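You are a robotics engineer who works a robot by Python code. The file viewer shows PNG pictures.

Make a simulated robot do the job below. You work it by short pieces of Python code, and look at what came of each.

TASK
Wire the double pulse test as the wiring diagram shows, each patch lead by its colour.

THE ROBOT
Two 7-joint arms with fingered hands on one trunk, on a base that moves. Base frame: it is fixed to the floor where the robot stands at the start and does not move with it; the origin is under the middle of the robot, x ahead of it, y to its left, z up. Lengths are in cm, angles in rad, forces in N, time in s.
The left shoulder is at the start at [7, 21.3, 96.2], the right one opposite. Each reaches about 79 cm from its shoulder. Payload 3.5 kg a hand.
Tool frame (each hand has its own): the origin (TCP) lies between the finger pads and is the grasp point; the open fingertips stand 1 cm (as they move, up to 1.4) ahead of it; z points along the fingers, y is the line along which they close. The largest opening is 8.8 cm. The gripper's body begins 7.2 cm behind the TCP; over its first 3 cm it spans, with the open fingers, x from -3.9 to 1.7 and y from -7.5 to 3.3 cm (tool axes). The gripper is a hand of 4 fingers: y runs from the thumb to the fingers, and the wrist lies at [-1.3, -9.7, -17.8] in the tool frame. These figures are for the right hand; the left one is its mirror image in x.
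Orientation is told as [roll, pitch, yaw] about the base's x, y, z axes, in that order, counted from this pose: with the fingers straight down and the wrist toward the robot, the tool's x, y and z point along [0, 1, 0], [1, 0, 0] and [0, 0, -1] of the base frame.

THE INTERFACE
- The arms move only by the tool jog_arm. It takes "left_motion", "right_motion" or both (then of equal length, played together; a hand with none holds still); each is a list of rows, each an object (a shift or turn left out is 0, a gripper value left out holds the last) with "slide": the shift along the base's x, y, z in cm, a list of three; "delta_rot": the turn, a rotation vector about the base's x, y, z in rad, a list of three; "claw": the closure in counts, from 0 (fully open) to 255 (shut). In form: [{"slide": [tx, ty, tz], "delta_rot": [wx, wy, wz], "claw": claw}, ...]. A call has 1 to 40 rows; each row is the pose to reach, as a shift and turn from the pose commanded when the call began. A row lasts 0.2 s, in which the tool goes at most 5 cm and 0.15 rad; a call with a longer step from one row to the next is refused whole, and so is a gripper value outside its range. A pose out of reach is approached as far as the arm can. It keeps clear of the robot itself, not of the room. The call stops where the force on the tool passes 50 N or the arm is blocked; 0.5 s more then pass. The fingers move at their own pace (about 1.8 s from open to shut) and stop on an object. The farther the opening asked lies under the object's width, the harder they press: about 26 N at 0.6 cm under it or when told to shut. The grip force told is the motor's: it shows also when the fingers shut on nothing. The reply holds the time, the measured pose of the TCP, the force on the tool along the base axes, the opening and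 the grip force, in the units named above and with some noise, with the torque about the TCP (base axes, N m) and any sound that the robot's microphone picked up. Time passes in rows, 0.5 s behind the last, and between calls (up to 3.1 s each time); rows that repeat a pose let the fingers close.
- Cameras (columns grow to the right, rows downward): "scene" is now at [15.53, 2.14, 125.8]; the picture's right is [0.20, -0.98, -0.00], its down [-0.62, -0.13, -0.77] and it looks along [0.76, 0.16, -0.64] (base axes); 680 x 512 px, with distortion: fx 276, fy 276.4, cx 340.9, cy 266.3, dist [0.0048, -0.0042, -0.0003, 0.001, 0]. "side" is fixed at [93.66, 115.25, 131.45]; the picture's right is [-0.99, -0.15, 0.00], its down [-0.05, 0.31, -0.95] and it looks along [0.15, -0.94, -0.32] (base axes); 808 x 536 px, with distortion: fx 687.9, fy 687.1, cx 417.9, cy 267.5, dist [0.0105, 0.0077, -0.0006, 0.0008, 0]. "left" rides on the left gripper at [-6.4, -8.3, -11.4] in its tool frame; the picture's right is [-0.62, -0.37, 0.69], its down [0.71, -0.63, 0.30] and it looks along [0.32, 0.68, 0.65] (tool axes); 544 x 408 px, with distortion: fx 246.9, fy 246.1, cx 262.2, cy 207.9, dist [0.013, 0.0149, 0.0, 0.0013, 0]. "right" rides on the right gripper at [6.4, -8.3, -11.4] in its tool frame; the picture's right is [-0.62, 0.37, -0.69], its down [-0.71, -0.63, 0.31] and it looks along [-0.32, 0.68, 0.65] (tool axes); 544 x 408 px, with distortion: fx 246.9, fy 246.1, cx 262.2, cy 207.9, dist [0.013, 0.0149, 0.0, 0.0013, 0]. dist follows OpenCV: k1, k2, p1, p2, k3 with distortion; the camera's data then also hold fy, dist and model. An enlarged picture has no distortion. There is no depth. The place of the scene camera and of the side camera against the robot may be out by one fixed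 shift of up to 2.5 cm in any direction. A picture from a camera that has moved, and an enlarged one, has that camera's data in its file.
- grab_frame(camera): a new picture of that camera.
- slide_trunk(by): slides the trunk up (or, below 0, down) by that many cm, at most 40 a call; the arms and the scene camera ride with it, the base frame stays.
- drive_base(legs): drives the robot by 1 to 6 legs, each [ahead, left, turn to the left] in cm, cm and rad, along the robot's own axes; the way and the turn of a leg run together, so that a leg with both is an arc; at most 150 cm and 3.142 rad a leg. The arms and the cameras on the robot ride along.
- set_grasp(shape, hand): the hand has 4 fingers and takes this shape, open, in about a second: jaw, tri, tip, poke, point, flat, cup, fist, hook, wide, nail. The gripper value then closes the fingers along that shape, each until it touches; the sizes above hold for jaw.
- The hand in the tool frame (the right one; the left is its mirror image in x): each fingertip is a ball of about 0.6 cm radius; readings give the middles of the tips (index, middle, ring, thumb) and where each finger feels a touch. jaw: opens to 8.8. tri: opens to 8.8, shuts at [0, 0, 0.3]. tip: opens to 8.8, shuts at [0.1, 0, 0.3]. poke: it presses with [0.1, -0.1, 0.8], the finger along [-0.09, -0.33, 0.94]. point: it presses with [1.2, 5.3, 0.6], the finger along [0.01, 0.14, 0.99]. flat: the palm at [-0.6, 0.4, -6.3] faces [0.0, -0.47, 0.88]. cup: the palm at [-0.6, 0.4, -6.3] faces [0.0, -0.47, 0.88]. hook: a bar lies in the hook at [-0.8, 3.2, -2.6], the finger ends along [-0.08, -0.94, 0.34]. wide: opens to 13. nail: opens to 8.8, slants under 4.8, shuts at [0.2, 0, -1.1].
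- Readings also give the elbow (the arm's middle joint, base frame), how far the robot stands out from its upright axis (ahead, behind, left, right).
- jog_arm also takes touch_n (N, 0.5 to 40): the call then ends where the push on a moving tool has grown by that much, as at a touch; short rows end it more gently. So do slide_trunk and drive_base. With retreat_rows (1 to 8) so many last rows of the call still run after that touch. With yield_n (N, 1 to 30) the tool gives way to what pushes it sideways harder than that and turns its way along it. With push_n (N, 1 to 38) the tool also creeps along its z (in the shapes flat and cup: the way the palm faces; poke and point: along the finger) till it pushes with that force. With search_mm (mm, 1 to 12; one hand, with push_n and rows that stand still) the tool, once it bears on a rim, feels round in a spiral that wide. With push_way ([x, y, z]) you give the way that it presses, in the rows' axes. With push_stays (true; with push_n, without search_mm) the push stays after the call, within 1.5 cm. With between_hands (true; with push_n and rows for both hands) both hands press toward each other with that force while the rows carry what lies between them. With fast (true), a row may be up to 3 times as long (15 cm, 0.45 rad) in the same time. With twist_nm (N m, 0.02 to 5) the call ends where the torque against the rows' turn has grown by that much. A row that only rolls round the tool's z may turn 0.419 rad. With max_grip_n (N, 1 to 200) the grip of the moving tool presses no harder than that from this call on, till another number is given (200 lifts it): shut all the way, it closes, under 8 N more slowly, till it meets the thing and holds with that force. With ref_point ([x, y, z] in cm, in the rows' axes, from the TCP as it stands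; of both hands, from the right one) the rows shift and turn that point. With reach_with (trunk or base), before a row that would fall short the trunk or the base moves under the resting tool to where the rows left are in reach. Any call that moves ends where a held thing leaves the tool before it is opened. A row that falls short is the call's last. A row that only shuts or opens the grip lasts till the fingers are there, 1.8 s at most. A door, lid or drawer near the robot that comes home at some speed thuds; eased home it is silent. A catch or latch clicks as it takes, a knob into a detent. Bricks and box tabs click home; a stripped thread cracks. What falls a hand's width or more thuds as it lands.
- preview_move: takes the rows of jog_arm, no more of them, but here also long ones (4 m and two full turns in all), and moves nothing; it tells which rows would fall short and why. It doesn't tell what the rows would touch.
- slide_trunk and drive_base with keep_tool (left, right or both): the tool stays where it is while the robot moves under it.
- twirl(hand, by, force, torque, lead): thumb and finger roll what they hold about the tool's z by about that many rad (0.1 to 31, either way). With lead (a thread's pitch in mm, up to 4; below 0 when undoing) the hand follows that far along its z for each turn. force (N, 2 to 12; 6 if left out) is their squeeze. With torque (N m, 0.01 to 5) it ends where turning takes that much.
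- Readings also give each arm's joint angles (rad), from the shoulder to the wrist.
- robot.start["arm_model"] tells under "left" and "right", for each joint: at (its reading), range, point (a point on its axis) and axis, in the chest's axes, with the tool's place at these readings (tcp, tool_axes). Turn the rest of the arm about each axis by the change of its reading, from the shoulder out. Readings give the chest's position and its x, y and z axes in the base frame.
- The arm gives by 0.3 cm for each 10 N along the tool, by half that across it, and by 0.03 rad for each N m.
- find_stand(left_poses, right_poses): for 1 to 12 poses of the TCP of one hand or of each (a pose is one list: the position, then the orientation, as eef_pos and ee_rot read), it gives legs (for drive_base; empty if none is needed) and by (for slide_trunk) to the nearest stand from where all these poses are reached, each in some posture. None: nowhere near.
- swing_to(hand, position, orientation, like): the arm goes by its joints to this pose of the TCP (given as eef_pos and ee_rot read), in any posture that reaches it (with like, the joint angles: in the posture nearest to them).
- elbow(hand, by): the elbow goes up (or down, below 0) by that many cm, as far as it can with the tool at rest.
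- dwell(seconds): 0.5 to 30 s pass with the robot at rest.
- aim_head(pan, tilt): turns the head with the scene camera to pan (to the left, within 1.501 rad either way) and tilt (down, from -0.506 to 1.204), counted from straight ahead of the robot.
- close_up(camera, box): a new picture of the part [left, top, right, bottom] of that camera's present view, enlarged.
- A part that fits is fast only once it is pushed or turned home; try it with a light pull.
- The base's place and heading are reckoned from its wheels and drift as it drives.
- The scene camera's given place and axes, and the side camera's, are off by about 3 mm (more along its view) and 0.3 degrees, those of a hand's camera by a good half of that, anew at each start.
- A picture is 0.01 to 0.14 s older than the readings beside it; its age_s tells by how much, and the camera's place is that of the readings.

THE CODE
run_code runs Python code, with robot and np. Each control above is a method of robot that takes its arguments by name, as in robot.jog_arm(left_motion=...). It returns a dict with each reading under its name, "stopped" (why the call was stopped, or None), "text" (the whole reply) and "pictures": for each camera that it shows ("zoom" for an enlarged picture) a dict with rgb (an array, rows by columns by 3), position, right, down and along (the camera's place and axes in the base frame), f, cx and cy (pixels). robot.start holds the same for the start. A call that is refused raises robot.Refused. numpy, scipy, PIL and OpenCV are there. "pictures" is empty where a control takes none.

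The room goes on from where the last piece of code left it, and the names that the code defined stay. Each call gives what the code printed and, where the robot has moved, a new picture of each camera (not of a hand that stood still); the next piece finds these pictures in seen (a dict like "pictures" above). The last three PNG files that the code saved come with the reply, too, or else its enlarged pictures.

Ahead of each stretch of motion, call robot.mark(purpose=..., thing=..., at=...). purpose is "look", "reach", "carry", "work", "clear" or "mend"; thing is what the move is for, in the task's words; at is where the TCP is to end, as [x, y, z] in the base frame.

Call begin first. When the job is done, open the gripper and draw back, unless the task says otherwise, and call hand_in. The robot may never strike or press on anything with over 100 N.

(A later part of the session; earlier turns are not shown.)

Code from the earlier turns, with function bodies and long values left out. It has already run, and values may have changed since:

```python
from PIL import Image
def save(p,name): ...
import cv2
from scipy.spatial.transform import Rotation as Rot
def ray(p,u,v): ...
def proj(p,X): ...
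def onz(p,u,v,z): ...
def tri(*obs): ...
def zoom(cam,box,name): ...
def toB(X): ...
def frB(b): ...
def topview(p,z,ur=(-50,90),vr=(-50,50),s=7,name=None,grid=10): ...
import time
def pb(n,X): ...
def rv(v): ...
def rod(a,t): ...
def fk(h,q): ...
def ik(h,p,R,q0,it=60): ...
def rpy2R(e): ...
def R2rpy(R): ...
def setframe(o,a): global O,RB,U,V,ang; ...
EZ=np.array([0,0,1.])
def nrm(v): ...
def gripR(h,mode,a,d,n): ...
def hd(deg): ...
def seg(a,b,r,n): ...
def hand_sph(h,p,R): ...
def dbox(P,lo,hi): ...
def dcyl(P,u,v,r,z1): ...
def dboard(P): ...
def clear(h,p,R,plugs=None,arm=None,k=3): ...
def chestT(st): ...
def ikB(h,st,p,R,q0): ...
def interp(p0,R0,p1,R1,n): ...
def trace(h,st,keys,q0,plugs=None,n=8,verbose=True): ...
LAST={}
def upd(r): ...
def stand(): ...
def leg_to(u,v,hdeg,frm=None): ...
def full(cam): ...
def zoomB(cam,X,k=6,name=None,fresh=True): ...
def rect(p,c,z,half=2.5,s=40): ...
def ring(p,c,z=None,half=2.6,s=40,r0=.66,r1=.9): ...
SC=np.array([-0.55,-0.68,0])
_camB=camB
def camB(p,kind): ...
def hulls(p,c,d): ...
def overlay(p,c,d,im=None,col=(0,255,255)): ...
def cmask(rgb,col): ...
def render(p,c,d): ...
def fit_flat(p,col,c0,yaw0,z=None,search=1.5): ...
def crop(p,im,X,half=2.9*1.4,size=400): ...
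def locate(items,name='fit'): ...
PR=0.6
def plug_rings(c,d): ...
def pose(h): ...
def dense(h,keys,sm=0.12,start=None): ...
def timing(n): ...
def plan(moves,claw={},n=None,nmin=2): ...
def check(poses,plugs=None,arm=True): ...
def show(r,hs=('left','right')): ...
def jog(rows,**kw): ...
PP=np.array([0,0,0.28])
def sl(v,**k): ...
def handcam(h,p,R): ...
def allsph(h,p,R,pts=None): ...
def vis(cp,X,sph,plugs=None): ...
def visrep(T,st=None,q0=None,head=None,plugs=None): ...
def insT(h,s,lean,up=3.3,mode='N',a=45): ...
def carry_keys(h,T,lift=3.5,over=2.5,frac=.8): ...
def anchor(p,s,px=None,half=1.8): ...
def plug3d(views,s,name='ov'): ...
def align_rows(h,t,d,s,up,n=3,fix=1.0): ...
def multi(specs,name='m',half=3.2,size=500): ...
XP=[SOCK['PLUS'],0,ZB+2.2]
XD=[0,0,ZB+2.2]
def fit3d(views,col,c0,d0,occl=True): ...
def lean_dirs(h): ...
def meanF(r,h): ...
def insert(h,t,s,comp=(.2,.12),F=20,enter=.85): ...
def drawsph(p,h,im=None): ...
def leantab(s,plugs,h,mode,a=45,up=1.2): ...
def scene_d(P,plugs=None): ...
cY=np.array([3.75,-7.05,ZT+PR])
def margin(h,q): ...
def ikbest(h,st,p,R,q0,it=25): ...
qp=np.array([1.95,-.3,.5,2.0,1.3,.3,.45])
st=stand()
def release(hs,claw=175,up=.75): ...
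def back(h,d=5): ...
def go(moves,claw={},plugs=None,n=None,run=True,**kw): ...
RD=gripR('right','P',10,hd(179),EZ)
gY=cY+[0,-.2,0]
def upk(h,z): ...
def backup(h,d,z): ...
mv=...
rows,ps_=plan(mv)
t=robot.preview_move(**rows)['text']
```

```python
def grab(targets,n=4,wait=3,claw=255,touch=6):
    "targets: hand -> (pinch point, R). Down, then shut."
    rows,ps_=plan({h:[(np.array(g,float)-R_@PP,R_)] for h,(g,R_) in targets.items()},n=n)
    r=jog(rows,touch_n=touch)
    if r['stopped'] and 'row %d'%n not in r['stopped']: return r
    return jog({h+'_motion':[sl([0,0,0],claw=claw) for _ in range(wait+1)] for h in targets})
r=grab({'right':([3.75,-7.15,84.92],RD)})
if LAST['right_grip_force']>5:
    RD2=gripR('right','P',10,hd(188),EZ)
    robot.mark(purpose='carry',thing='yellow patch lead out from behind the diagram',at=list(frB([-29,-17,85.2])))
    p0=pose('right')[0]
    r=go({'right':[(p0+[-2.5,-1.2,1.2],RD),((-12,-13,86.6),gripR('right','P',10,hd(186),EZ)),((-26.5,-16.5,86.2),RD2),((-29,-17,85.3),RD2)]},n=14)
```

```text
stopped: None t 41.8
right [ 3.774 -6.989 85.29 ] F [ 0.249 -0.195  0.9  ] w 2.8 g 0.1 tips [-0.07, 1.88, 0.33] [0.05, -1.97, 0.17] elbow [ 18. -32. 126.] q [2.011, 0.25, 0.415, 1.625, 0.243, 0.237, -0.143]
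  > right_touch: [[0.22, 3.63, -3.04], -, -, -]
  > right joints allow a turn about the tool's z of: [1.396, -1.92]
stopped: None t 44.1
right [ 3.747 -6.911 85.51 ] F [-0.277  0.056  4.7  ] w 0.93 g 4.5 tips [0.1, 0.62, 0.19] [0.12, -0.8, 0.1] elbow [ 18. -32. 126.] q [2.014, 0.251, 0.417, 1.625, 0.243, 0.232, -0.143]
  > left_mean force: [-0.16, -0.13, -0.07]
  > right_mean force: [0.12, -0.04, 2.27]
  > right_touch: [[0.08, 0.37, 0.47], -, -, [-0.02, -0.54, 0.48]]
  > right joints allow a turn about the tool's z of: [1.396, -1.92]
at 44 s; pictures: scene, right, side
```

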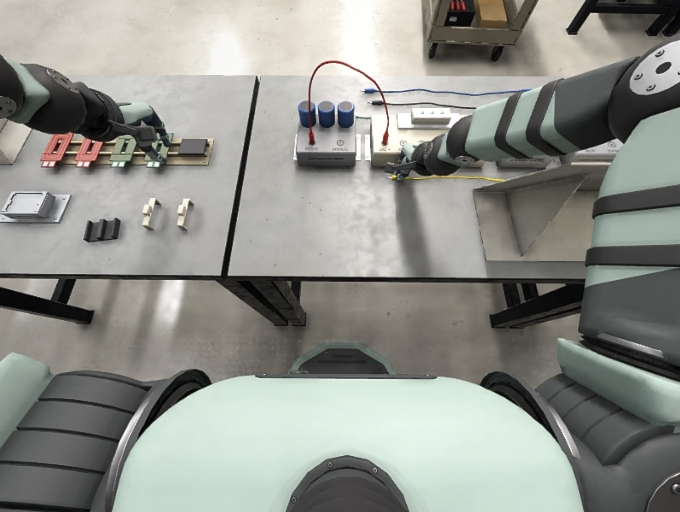

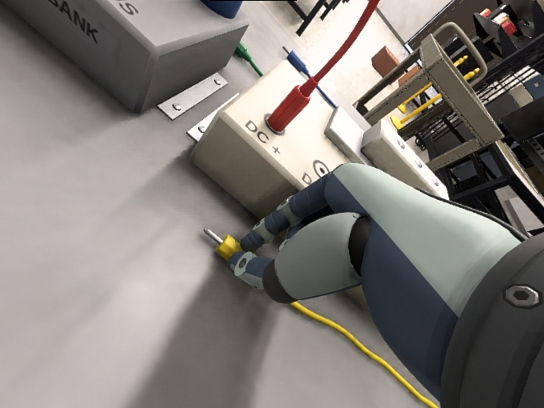

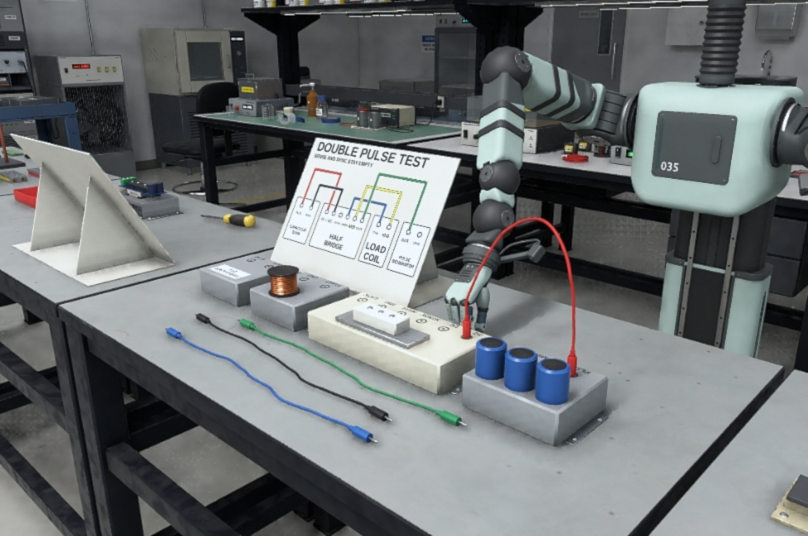

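```python
robot.mark(purpose='mend',thing='yellow patch lead',at=list(frB([3.75,-7.1,85.0])))
r=jog({'right_motion':[sl([0,-.15,.1],claw=185),sl([0,-.15,.1],claw=185),sl([0,-.15,-.1]),sl([0,-.15,-.3])]})
zoomB('right',cY,3,'a')
```

```text
stopped: None t 45.4
right [ 3.866 -7.    85.04 ] F [0.473 0.914 2.7  ] w 2.69 g 0.8 tips [-0.09, 2.0, 0.26] [0.07, -1.73, 0.25] elbow [ 18. -32. 126.] q [2.004, 0.248, 0.415, 1.625, 0.241, 0.241, -0.143]
  > right_touch: [[-0.35, 2.02, 0.91], -, -, [-0.47, -2.0, 0.86]]
  > right joints allow a turn about the tool's z of: [1.396, -1.92]
at 45 s; pictures: scene, right, side, a.png
```

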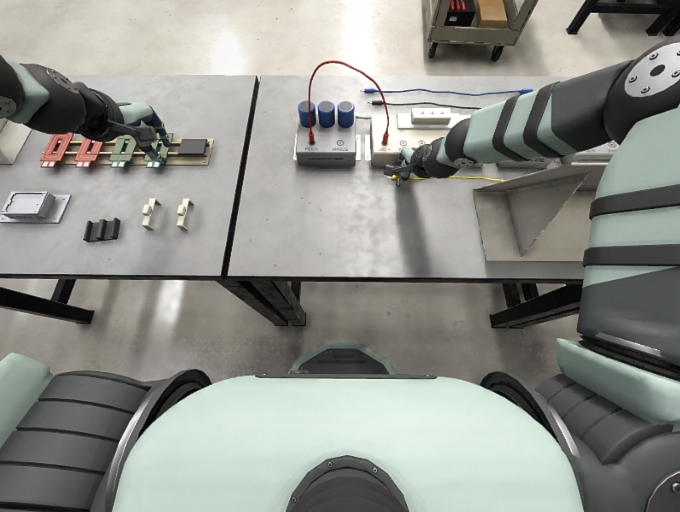

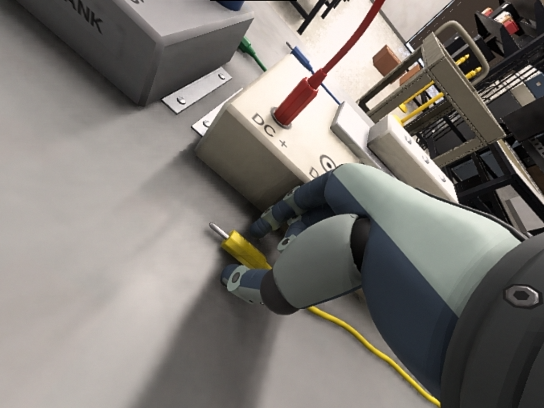

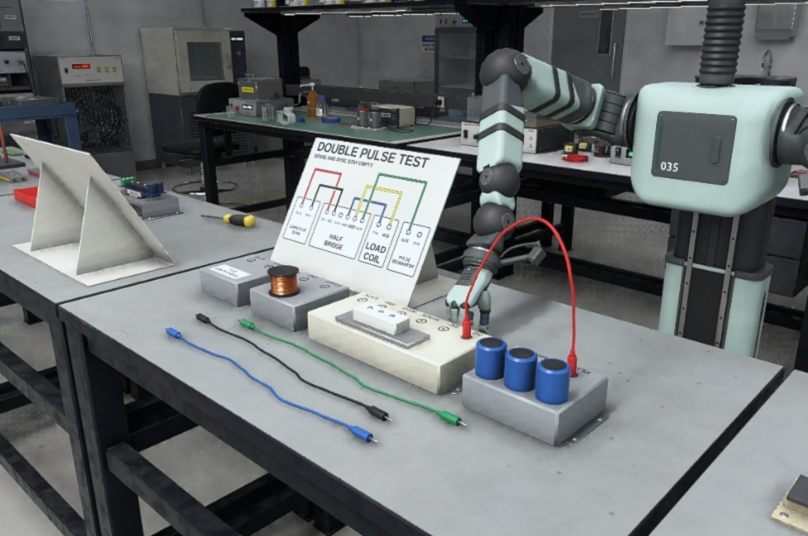

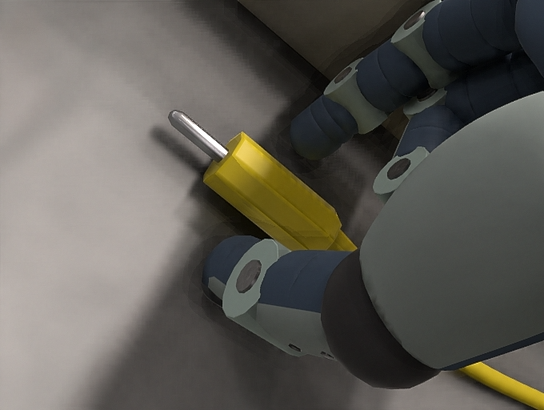

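```python
r=jog({'right_motion':[sl([0,0,0],claw=255) for _ in range(3)]})
if LAST['right_grip_force']>8:
    RD2=gripR('right','P',10,hd(188),EZ)
    robot.mark(purpose='carry',thing='yellow patch lead out from behind the diagram',at=list(frB([-29,-17,85.2])))
    p0=pose('right')[0]
    r=go({'right':[(p0+[-2.5,-1.2,1.4],RD),((-12,-13,86.8),gripR('right','P',10,hd(186),EZ)),((-26.5,-16.5,86.4),RD2),((-29,-17,85.35),RD2)]},n=14)
```

```text
stopped: None t 46.7
right [ 3.824 -7.028 85.   ] F [-1.442  0.363  1.7  ] w 1.67 g 11.5 tips [0.07, 1.11, 0.18] [0.01, -0.78, 0.05] elbow [ 17. -32. 126.] q [2.004, 0.248, 0.415, 1.625, 0.239, 0.241, -0.143]
  > left_mean force: [0.15, 0.03, 0.01]
  > right_mean force: [-0.05, -0.05, 1.81]
  > right_touch: [[0.1, 0.75, 0.22], -, -, [0.02, -0.39, 0.11]]
  > right joints allow a turn about the tool's z of: [1.396, -1.92]
right 14 rows; ik ok [(0.7, 'mid', 'hb', 0), (1.7, 'idx', 'table', 13), (4.4, 'idx', 'plugDC+', 0), (4.6, 'mid', 'capbox', 4)] q [ 1.71 -0.38  1.05  1.2   0.88  0.32 -0.01] elbow [ -2. -33. 118.]
['every row is in reach']
stopped: None t 50.0
right [-29.082 -17.13   85.42 ] F [-0.332  0.5   -0.4  ] w 1.62 g 12.0 tips [0.07, 1.11, 0.18] [0.01, -0.78, 0.05] elbow [ -2. -33. 118.] q [1.742, -0.38, 1.059, 1.22, 0.887, 0.302, 0.003]
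  > right_touch: [[0.01, 0.82, 0.19], -, -, [0.03, -0.43, 0.23]]
  > right joints allow a turn about the tool's z of: [0.175, -1.92]
at 50 s; pictures: scene, right, side
```

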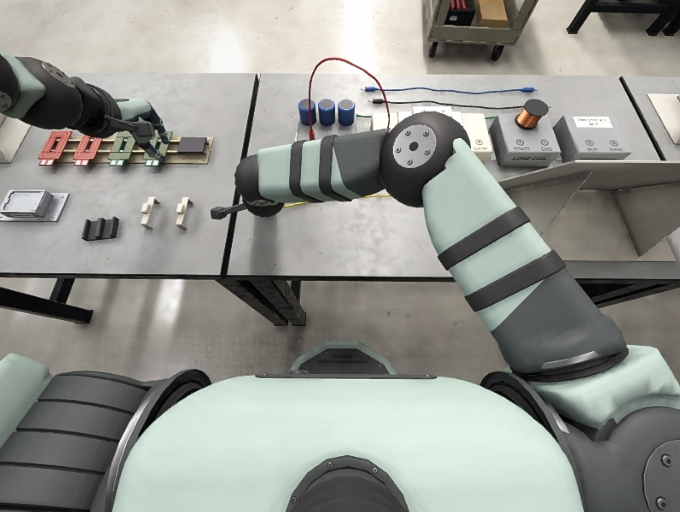

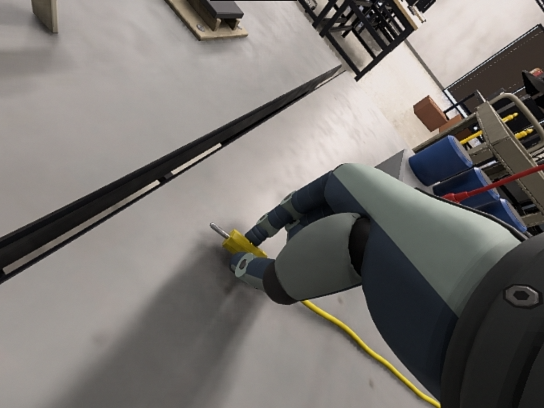

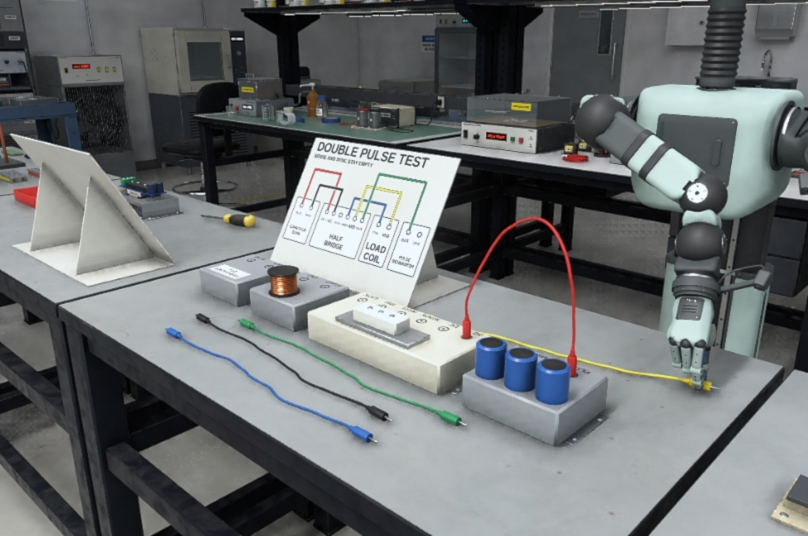

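```python
ZT=84.05
r=jog({'right_motion':[sl([0,0,-.28]),sl([0,0,-.28],claw=175),sl([0,0,-.2],claw=175)]})
o=locate([('side','yellow',(-29.3,-17.1),188),('right','yellow',(-29.3,-17.1),188,3)])
cA=np.array([-29.25,-17.0,ZT+PR])
RL=gripR('left','N',45,hd(188),EZ);RR=gripR('right','N',45,hd(5),EZ)
pl0,Rl0=pose('left')
mv={'right':[upk('right',4),((-12,-16,96),gripR('right','N',0,hd(5),EZ)),((15,-11,91.5),RR)],'left':[(pl0+[1,0,-1.5],gripR('left','N',8,hd(185),EZ)),((-36,-16.5,94),gripR('left','N',28,hd(187),EZ)),(cA+[.6,0,3],RL)]}
rows,ps_=plan(mv);check(ps_)
def handgap(ps_):
    m=[]
    for (p1,R1),(p2,R2) in zip(ps_['left'],ps_['right']):
        a,ra=hand_sph('left',p1,R1);b,rb=hand_sph('right',p2,R2);m.append((np.linalg.norm(a[:,None]-b[None],axis=2)-ra[:,None]-rb[None]).min())
    return np.round(m,1)
print(handgap(ps_));print(robot.preview_move(**rows)['text'][:200])
```

```text
stopped: None t 52.7
right [-29.118 -17.166  85.04 ] F [-0.306 -0.804 -0.6  ] w 2.59 g 0.1 tips [0.02, 1.92, 0.34] [0.03, -2.12, 0.22] elbow [ -1. -33. 118.] q [1.695, -0.358, 1.112, 1.21, 0.918, 0.351, -0.052]
  > right joints allow a turn about the tool's z of: [0.175, -1.92]
side yellow [-29.623 -16.446  84.65 ] 188.1 0.09
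right yellow [-29.145 -16.937  84.65 ] 188.3 0.89
right 13 rows; ik ok [(3.1, 'idx', 'table', 0), (6.0, 'idx', 'hb', 12), (7.1, 'thumb', 'board', 12), (10.1, 'mid', 'plugDC+', 8)] q [ 1.98  0.2   0.74  1.74  1.34  0.53 -0.37] elbow [ 15. -31. 125.]
left 13 rows; ik ok [(3.4, 'idx', 'table', 12), (10.7, 'idx', 'capbox', 12), (13.7, 'palm', 'plugPLUS', 12), (18.7, 'palm', 'caps', 12)] q [ 2.   -0.31  0.5   1.72  1.26  0.08  0.15] elbow [-21. -33. 125.]
[10.4  7.7  6.1  5.1  5.5  6.9  7.8  8.7  9.7 11.  12.5 12.8 12.8]
every row is in reach
left fingertips at the last pose, as now bent (base frame): [[68.7, 24.4, 87.5], [69.9, 21.2, 91.0], [69.3, 21.2, 92.4], [66.9, 20.8, 87.5]]
right fingertips at the last pose, as
at 53 s; pictures: scene, right, side, fit.png
```

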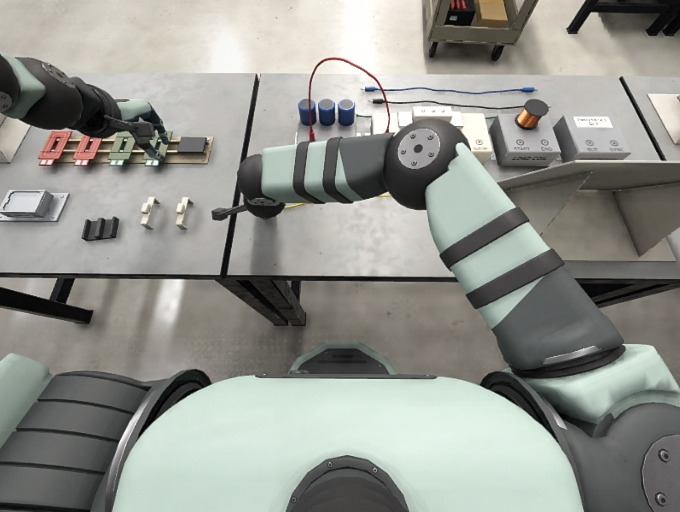

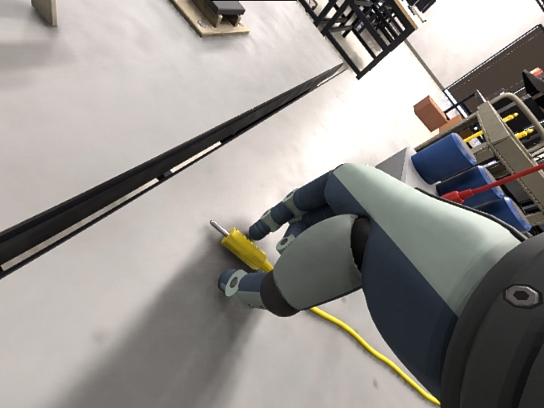

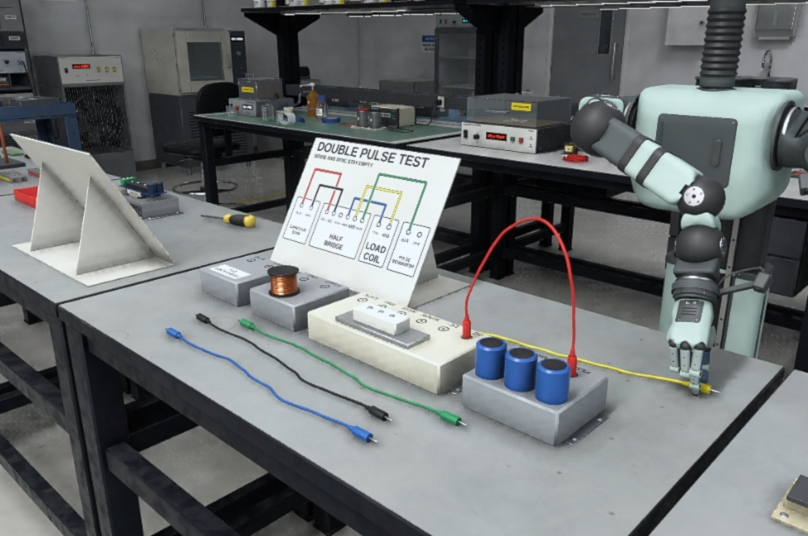

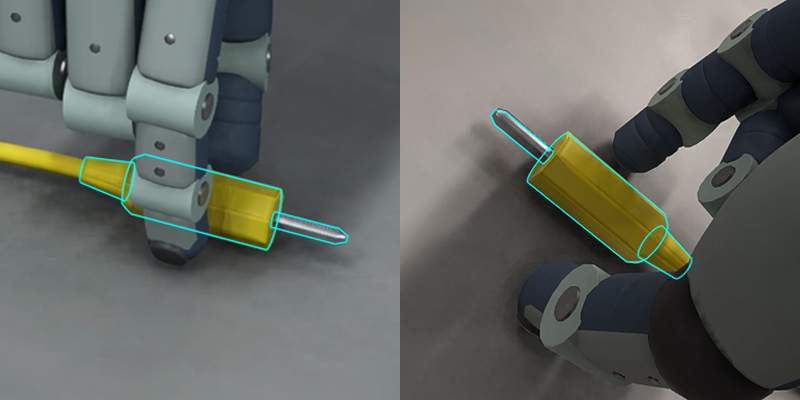

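```python
ZB=89.02;SC=SC+[0,0,.14];SIDE_OFF=np.array([0,0,.15])
def camB(p,kind):
    q=_camB(p,kind)
    if kind=='scene': q['position']=q['position']+SC
    if kind=='side': q['position']=q['position']+SIDE_OFF
    return q
robot.mark(purpose='reach',thing='both plugs of the yellow patch lead',at=list(frB([15,-11,91.5])))
r=jog(rows)
o=locate([('left','yellow',cA,188,3),('right','yellow',(17,-8.5),3,2.5),('side','yellow',cA,188)])
```

```text
stopped: None t 56.4
right [ 15.025 -10.933  91.61 ] F [ 0.333 -0.139 -0.6  ] w 2.59 g 0.2 tips [0.02, 1.92, 0.34] [0.03, -2.12, 0.22] elbow [ 13. -32. 127.] q [2.056, 0.108, 0.606, 1.768, 1.216, 0.449, -0.312]
left [-28.685 -17.239  87.69 ] F [0.25  0.166 0.5  ] w 2.69 g 0.1 tips [0.03, 1.98, 0.31] [0.01, -1.97, 0.33] elbow [-21. -34. 125.] q [2.014, -0.311, 0.492, 1.744, 1.246, 0.079, 0.171]
  > left joints allow a turn about the tool's z of: [3.491, -0.175]
  > right joints allow a turn about the tool's z of: [0.175, -4.363]
left yellow [-29.335 -16.716  84.65 ] 187.0 0.81
right yellow [16.179 -9.558 84.65 ] 7.4 0.9
side yellow [-29.523 -16.752  84.65 ] 187.9 0.97
at 56 s; pictures: scene, right, left, side, fit.png
```

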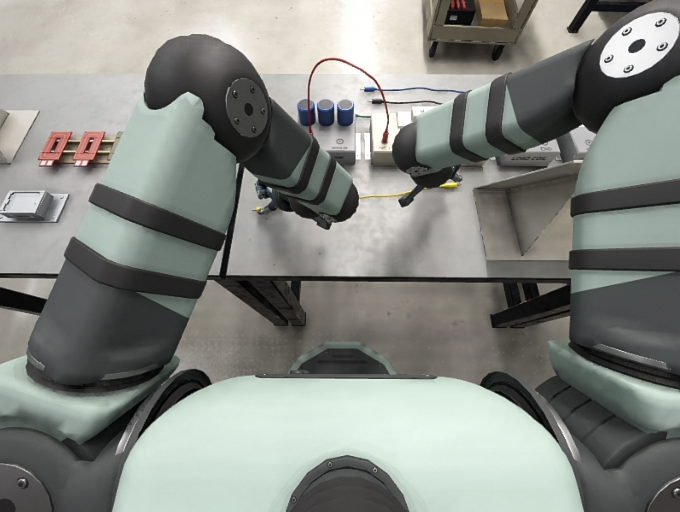

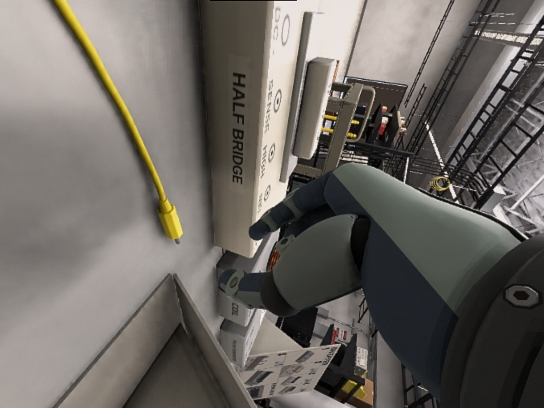

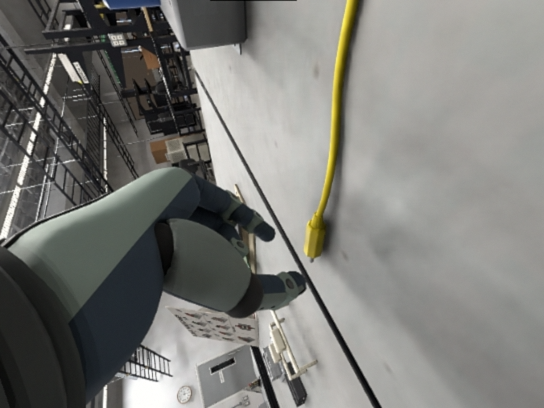

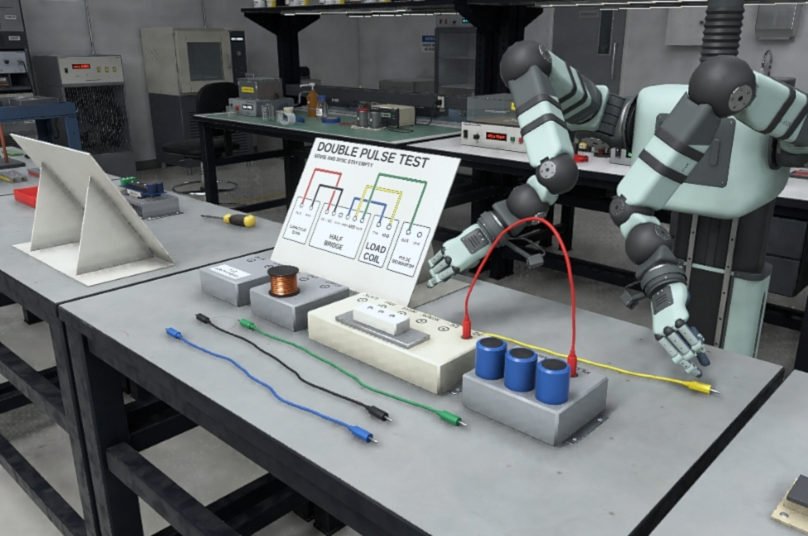

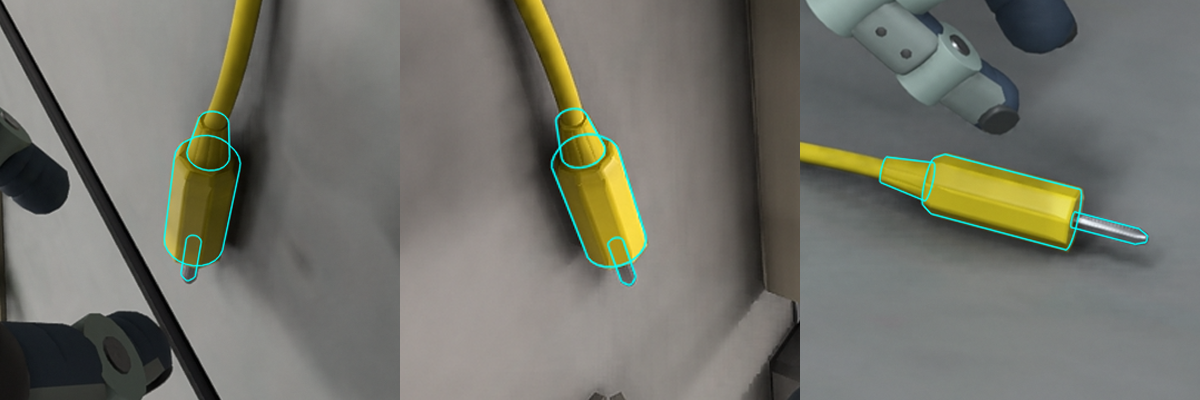

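```python
def grab(targets,n=4,zt=84.72,wait=3):
    "targets: hand -> (pinch point xy, R). Down to the bench, then shut."
    G={h:np.array([g[0],g[1],zt]) for h,(g,R_) in targets.items()}
    rows,ps_=plan({h:[(G[h]-R_@PP,R_)] for h,(g,R_) in targets.items()},n=n);check(ps_)
    r=jog(rows,touch_n=8)
    if r['stopped']: return r
    mv={}
    for h in targets:
        p_,R_=pose(h);e=G[h]-(p_+R_@PP);F=(RB.T@np.array(r[h+'_wrist_force']))[2];e[2]=min(0,e[2]) if F<1.5 else 0;print(h,'corr',e)
        mv[h+'_motion']=[sl(e)]+[sl(e,claw=255) for _ in range(wait)]
    r=jog(mv)
    for h in targets:p_,R_=pose(h);print(h,'pinch',p_+R_@PP)
    return r
cA=np.array([-29.33,-16.8,0]);cB=np.array([16.2,-9.58,0])
RL=gripR('left','N',45,hd(187.5),EZ);RR=gripR('right','N',45,hd(7.4),EZ)
robot.mark(purpose='reach',thing='both plugs of the yellow patch lead',at=list(frB([15.8,-9.6,84.9])))
r=grab({'left':(cA-.4*hd(187.5),RL),'right':(cB-.4*hd(7.4),RR)},n=6)
T=multi([('left',cA+[0,0,84.7],4),('right',cB+[0,0,84.7],4),('side',cA+[0,0,85],8),('scene',cB+[0,0,85],7)],size=400)
```

```text
left 6 rows; ik ok [(0.7, 'idx', 'table', 5), (10.0, 'palm', 'capbox', 5), (13.5, 'palm', 'plugPLUS', 4), (18.5, 'palm', 'caps', 4)] q [ 1.91 -0.34  0.44  1.66  1.23  0.11  0.16] elbow [-20. -33. 122.]
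right 6 rows; ik ok [(0.7, 'idx', 'table', 5), (3.1, 'mid', 'hb', 5), (6.3, 'thumb', 'board', 4), (10.7, 'mid', 'module', 4)] q [ 1.87  0.09  0.53  1.63  1.1   0.56 -0.36] elbow [ 12. -30. 122.]
stopped: None t 59.6
left [-28.726 -16.726  84.86 ] F [ 0.581 -0.694  0.8  ] w 2.69 g 0.1 tips [0.03, 1.98, 0.31] [0.01, -1.97, 0.33] elbow [-20. -33. 122.] q [1.92, -0.34, 0.44, 1.665, 1.234, 0.11, 0.176]
right [15.465 -9.752 84.8  ] F [ 1.026 -0.279  1.6  ] w 2.61 g 0.0 tips [0.02, 1.92, 0.34] [-0.06, -2.06, 0.2] elbow [ 12. -31. 122.] q [1.876, 0.07, 0.518, 1.625, 1.107, 0.55, -0.346]
  > left_touch: [-, -, -, [-0.32, -2.31, 1.0]]
  > right_touch: [[0.22, 2.08, 1.07], -, -, [0.19, -2.33, 1.03]]
  > left joints allow a turn about the tool's z of: [3.142, -0.349]
  > right joints allow a turn about the tool's z of: [0.524, -2.443]
left corr [-0.01   0.002  0.   ]
right corr [0.14  0.096 0.   ]
stopped: None t 61.3
left [-28.792 -16.698  84.89 ] F [-1.638 -0.968  2.8  ] w 0.7 g 13.3 tips [-0.09, 0.89, 0.29] [0.3, -0.95, 0.2] elbow [-20. -33. 122.] q [1.918, -0.342, 0.438, 1.663, 1.236, 0.11, 0.176]
right [15.657 -9.589 84.81 ] F [-0.888 -0.47   2.6  ] w 0.37 g 23.5 tips [0.18, 0.62, 0.46] [0.01, -1.01, 0.21] elbow [ 12. -30. 122.] q [1.878, 0.072, 0.517, 1.621, 1.1, 0.548, -0.354]
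  > left_mean force: [-0.53, 0.87, 2.81]
  > left_touch: [[-0.08, 0.65, 0.4], -, -, [0.2, -0.61, 0.19]]
  > right_mean force: [0.21, 1.1, 2.86]
  > right_touch: [[0.11, 0.41, 0.4], -, -, [0.02, -0.77, 0.21]]
  > left joints allow a turn about the tool's z of: [3.142, -0.349]
  > right joints allow a turn about the tool's z of: [0.524, -2.443]
left pinch [-28.99  -16.723  84.694]
right pinch [15.855 -9.564 84.613]
at 61 s; pictures: scene, right, left, side, m.png
```

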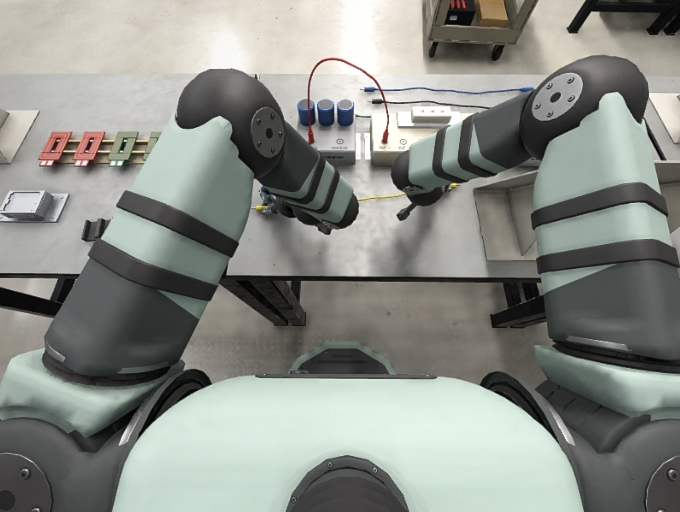

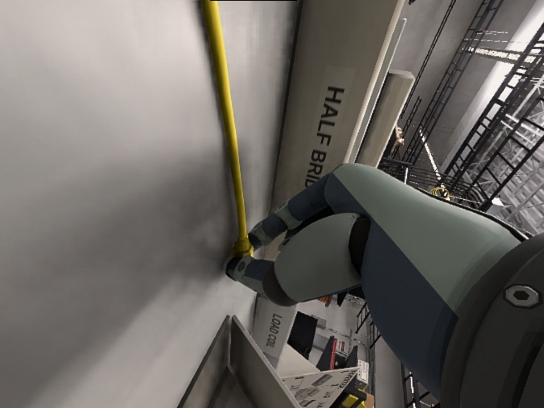

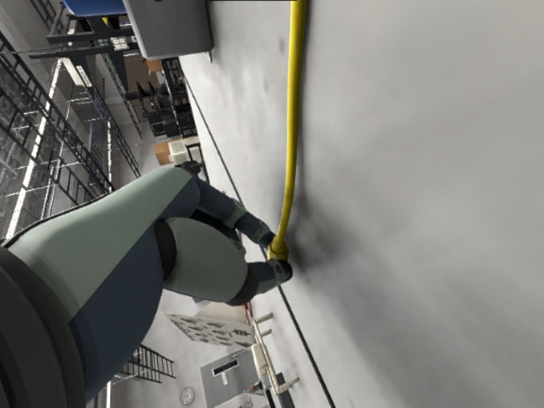

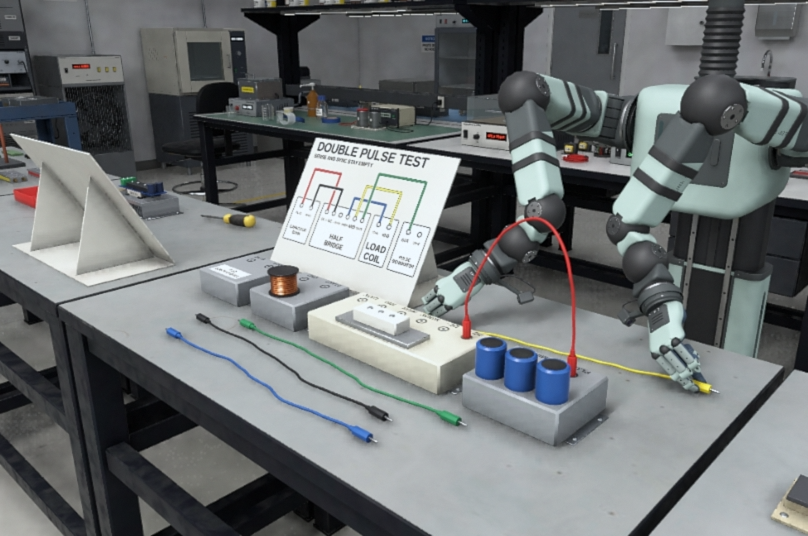

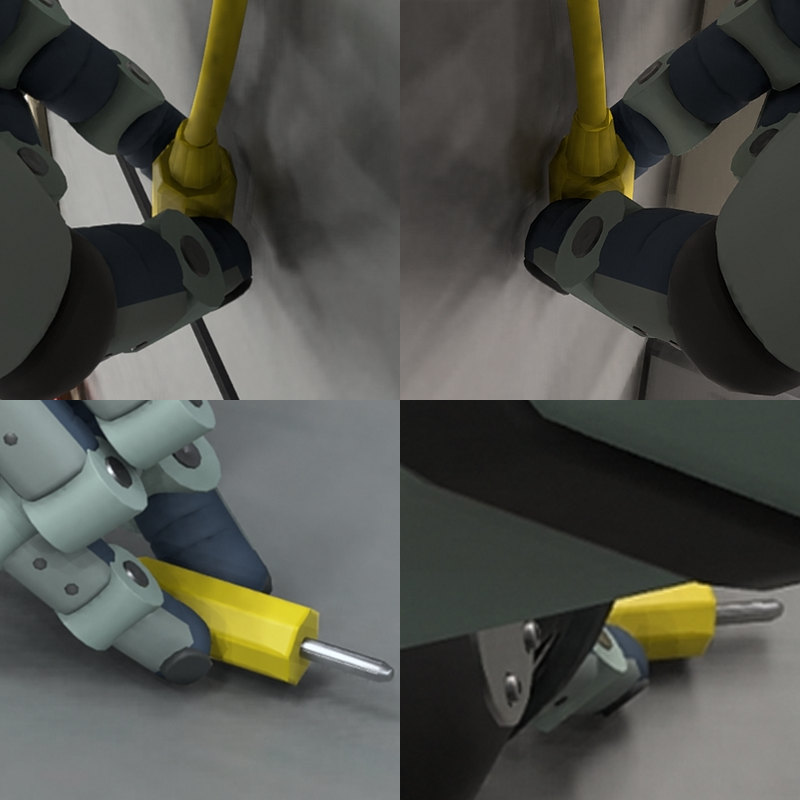

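```python
robot.mark(purpose='look',thing='way round the bench')
r=upd(robot.aim_head(pan=1.3,tilt=0.6));show(r)
PL=camB(full('scene'),'scene');print(PL['position'])
def topB(p,z,ur,vr,s,name,grid=50):
    us=np.arange(ur[0],ur[1],1/s);vs=np.arange(vr[1],vr[0],-1/s);uu,vv=np.meshgrid(us,vs);X=np.stack([uu.ravel(),vv.ravel(),np.full(uu.size,z)],1)
    q=proj(p,X).astype(np.float32);dep=(X-p['position'])@p['along'];q[dep<.5*np.linalg.norm(X-p['position'],axis=1)]=-10
    im=cv2.remap(p['rgb'],q[:,0].reshape(uu.shape),q[:,1].reshape(uu.shape),cv2.INTER_CUBIC).copy()
    for u in range(int(np.ceil(ur[0]/grid)*grid),int(ur[1]),grid):
        x=int((u-ur[0])*s);cv2.putText(im,str(u),(x+2,12),0,0.4,(255,0,255),1)
        for v in range(int(np.ceil(vr[0]/grid)*grid),int(vr[1]),grid):
            y=int((vr[1]-v)*s);cv2.circle(im,(x,y),2,(255,0,255),-1);cv2.putText(im,str(v),(2,y),0,0.4,(255,0,255),1)
    Image.fromarray(im).save(name+'.png')
topB(PL,0,(-500,50),(-250,250),1.8,'floor')
```

```text
stopped: None t 63.1
left [-28.795 -16.712  84.88 ] F [-0.694 -0.581  0.8  ] w 0.71 g 13.7 tips [-0.09, 0.89, 0.29] [0.04, -0.89, 0.21] elbow [-20. -33. 122.] q [1.92, -0.339, 0.44, 1.665, 1.232, 0.11, 0.175]
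right [15.668 -9.606 84.81 ] F [-1.22  0.39  2.7 ] w 0.38 g 25.0 tips [0.14, 0.72, 0.43] [0.01, -1.01, 0.21] elbow [ 12. -31. 122.] q [1.878, 0.072, 0.517, 1.621, 1.098, 0.548, -0.354]
  > left_touch: [[-0.05, 0.7, 0.28], -, -, [0.04, -0.65, 0.29]]
  > right_touch: [[0.08, 0.5, 0.39], -, -, [-0.08, -0.78, 0.2]]
[-20.905 -57.128 147.271]
at 63 s; pictures: scene, side, floor.png
```

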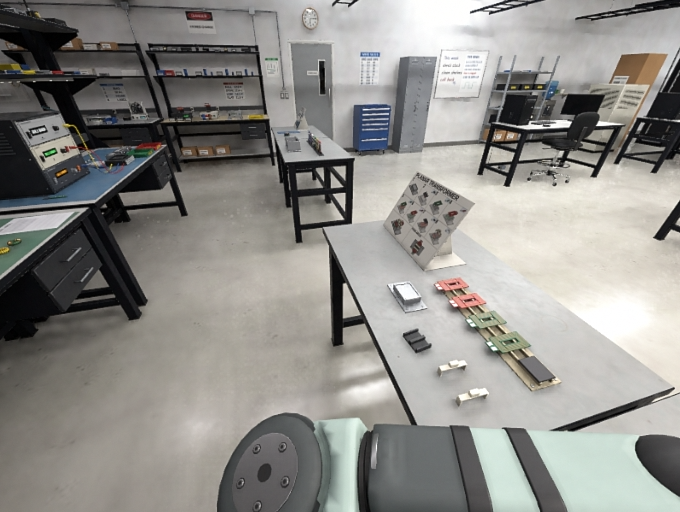

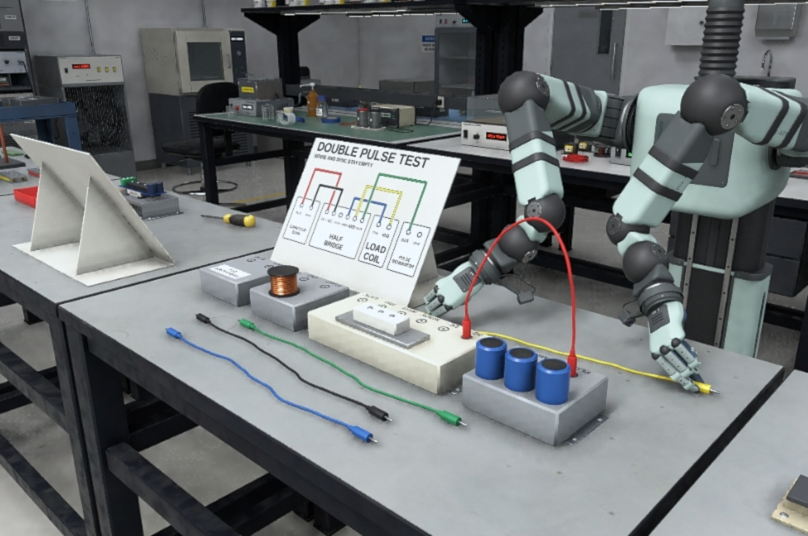

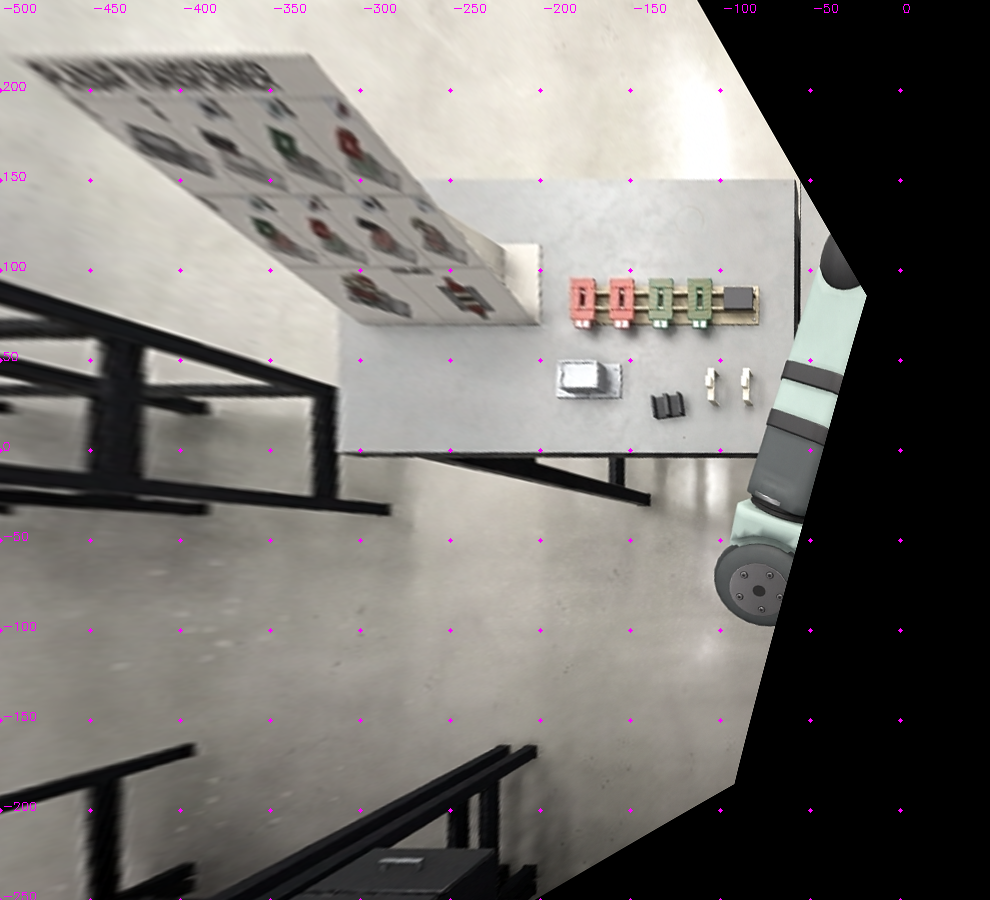

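```python
print([onz(PL,u,v,z).round(0) for u,v,z in[(322,227,ZT),(272,128,ZT),(354,158,ZT),(281,160,ZT),(299,241,0),(349,224,0),(420,172,110),(476,204,110)]])
PLUG={'black':((-0.6,19.6),180,(46.2,17.8),-2),'blue':((-2.7,24.6),180,(44.3,24.6),0),'green':((-8.5,14),180,(38.2,14),0)}
def pickT(h,c,yaw,a): R_=gripR(h,'N',a,hd(yaw),EZ);return (np.array([c[0],c[1],84.75])-.4*hd(yaw)-R_@PP,R_)
qi=np.array([1.8,.45,.7,1.4,0,0,0])
def evalstand(st,aa={'black':50,'blue':55,'green':50}):
    o={}
    for col,(A_,ya,B_,yb) in PLUG.items():
        for h,c,y in(('right',A_,ya),('left',B_,yb)):
            q,ok,_=ikbest(h,st,*pickT(h,c,y,aa[col]),qp,6);o[col[:3]+h[0]]=round(margin(h,q),2) if ok else -1
    for h,s,l,a in[('right','MID',195,45),('left','END',0,45),('right','MINUS',200,50),('left','DC-',20,50),('right','HIGH',165,55),('left','START',340,55),('right','GATE',85,50),('left','OUT',0,50)]:
        q,ok=trace(h,st,[insT(h,s,180 if h=='right' else 0,3,'N',a),insT(h,s,l,1.8,'N',a)],qi,n=3,verbose=False);q,ok,_=ikbest(h,st,*insT(h,s,l,1.8,'N',a),q,4);o[s]=round(margin(h,q),2) if ok else -1
    return o
t0=time.time()
for z in(108,116,124):
    for v in(58,63,68):
        print(z,v,evalstand((19,v,270,z)))
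print(time.time()-t0)
```

```text
[array([-146.,  -33.,   84.]), array([-485.,  -37.,   84.]), array([-278.,   25.,   84.]), array([-290.,  -41.,   84.]), array([-286.,  -33.,    0.]), array([-312.,   32.,    0.]), array([-138.,   13.,  110.]), array([-98.,  13., 110.])]
108 58 {'blar': 0.01, 'blal': 0.11, 'blur': -1, 'blul': -1, 'grer': 0.2, 'grel': 0.07, 'MID': 0.92, 'END': 0.82, 'MINUS': 0.93, 'DC-': 0.32, 'HIGH': 0.64, 'START': 0.87, 'GATE': -1, 'OUT': 0.73}
108 63 {'blar': 0.07, 'blal': 0.21, 'blur': -1, 'blul': 0.03, 'grer': 0.27, 'grel': 0.12, 'MID': 0.81, 'END': 0.96, 'MINUS': 0.78, 'DC-': 0.28, 'HIGH': 0.81, 'START': 0.99, 'GATE': -1, 'OUT': 0.92}
108 68 {'blar': 0.12, 'blal': 0.28, 'blur': 0.05, 'blul': 0.1, 'grer': 0.31, 'grel': 0.15, 'MID': 0.67, 'END': 1.08, 'MINUS': -1, 'DC-': 0.19, 'HIGH': 0.72, 'START': 0.82, 'GATE': -1, 'OUT': 0.82}
116 58 {'blar': -1, 'blal': 0.08, 'blur': -1, 'blul': -1, 'grer': 0.16, 'grel': 0.03, 'MID': 0.87, 'END': 0.91, 'MINUS': 1.06, 'DC-': 0.32, 'HIGH': 0.7, 'START': 1.03, 'GATE': -1, 'OUT': 1.0}
116 63 {'blar': 0.03, 'blal': 0.17, 'blur': -1, 'blul': -1, 'grer': 0.23, 'grel': 0.09, 'MID': 0.77, 'END': 1.16, 'MINUS': 0.61, 'DC-': 0.27, 'HIGH': 0.8, 'START': 0.95, 'GATE': -1, 'OUT': 1.1}
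116 68 {'blar': 0.08, 'blal': 0.25, 'blur': -1, 'blul': 0.06, 'grer': 0.29, 'grel': 0.14, 'MID': 0.62, 'END': 0.98, 'MINUS': -1, 'DC-': 0.17, 'HIGH': 0.71, 'START': 0.7, 'GATE': -1, 'OUT': 0.68}
124 58 {'blar': -1, 'blal': 0.07, 'blur': -1, 'blul': -1, 'grer': 0.14, 'grel': 0.02, 'MID': 0.8, 'END': 1.08, 'MINUS': 0.82, 'DC-': 0.32, 'HIGH': 0.84, 'START': 1.01, 'GATE': 0.04, 'OUT': 1.19}
124 63 {'blar': 0.01, 'blal': 0.16, 'blur': -1, 'blul': -1, 'grer': 0.22, 'grel': 0.08, 'MID': 0.69, 'END': 1.1, 'MINUS': -1, 'DC-': 0.24, 'HIGH': 0.77, 'START': 0.88, 'GATE': -1, 'OUT': 0.88}
124 68 {'blar': 0.08, 'blal': 0.24, 'blur': -1, 'blul': 0.05, 'grer': 0.3, 'grel': 0.12, 'MID': 0.26, 'END': 0.72, 'MINUS': -1, 'DC-': 0.07, 'HIGH': 0.67, 'START': 0.26, 'GATE': -1, 'OUT': -1}
2.682908535003662
at 63 s; pictures: none, as the robot has not moved
```

```python
RLc=gripR('left','N',45,-EZ,hd(190));RRc=gripR('right','N',45,-EZ,hd(-10))
def lift_keys(h,T):
    p0,R0=pose(h);p1,R1=T;w=Rot.from_matrix(R1@R0.T).as_rotvec();d=p1-p0
    return [(p0+[0,0,4]+d*[.1,.1,0],rv(w*.08)@R0),(p1,R1)]
mv={'left':lift_keys('left',(np.array([-22.4,-23,106]),RLc)),'right':lift_keys('right',(np.array([1.0,-23,106]),RRc))}
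robot.mark(purpose='carry',thing='yellow patch lead round the bench',at=list(frB([1,-23,106])))
r=go(mv)
if r: r=upd(robot.aim_head(pan=0,tilt=0.8));print(r['stands out'],r['chest position'],stand())
```

```text
left 14 rows; ik ok [(2.4, 'idx', 'table', 0), (10.6, 'idx', 'capbox', 0), (13.8, 'palm', 'plugPLUS', 0), (18.8, 'palm', 'caps', 0)] q [2.62 1.08 0.65 2.47 0.51 0.29 0.1 ] elbow [-56. -50. 128.]
right 14 rows; ik ok [(2.2, 'idx', 'table', 0), (3.5, 'mid', 'hb', 0), (6.8, 'thumb', 'board', 0), (11.0, 'mid', 'module', 0)] q [2.45 1.08 0.89 2.49 0.64 0.35 0.18] elbow [ 36. -48. 127.]
['every row is in reach']
stopped: None t 67.1
left [-22.233 -23.122 105.95 ] F [-1.027 -0.442  0.2  ] w 0.65 g 11.5 tips [-0.09, 0.89, 0.29] [-0.16, -0.94, 0.28] elbow [-56. -50. 127.] q [2.613, 1.091, 0.667, 2.471, 0.518, 0.297, 0.099]
right [  1.159 -22.915 106.02 ] F [ 0.305 -0.278  0.3  ] w 0.54 g 11.8 tips [0.06, 0.64, 0.36] [0.11, -1.35, 0.24] elbow [ 36. -48. 127.] q [2.443, 1.075, 0.902, 2.477, 0.646, 0.342, 0.192]
  > left_touch: [[-0.1, 0.62, 0.25], -, -, [-0.08, -0.58, 0.27]]
  > right_touch: [[0.17, 0.27, 0.37], -, -, [0.17, -0.89, 0.2]]
  > left joints allow a turn about the tool's z of: [3.84, -3.665]
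  > right joints allow a turn about the tool's z of: [3.491, -3.84]
[46.6, 26.5, 53.7, 53.1] [56.74, -28.76, 115.59] (np.float64(-9.697491355262924), np.float64(-66.63197698185657), np.float64(90.4279643032007), 115.59)
at 69 s; pictures: scene, right, left, side
```

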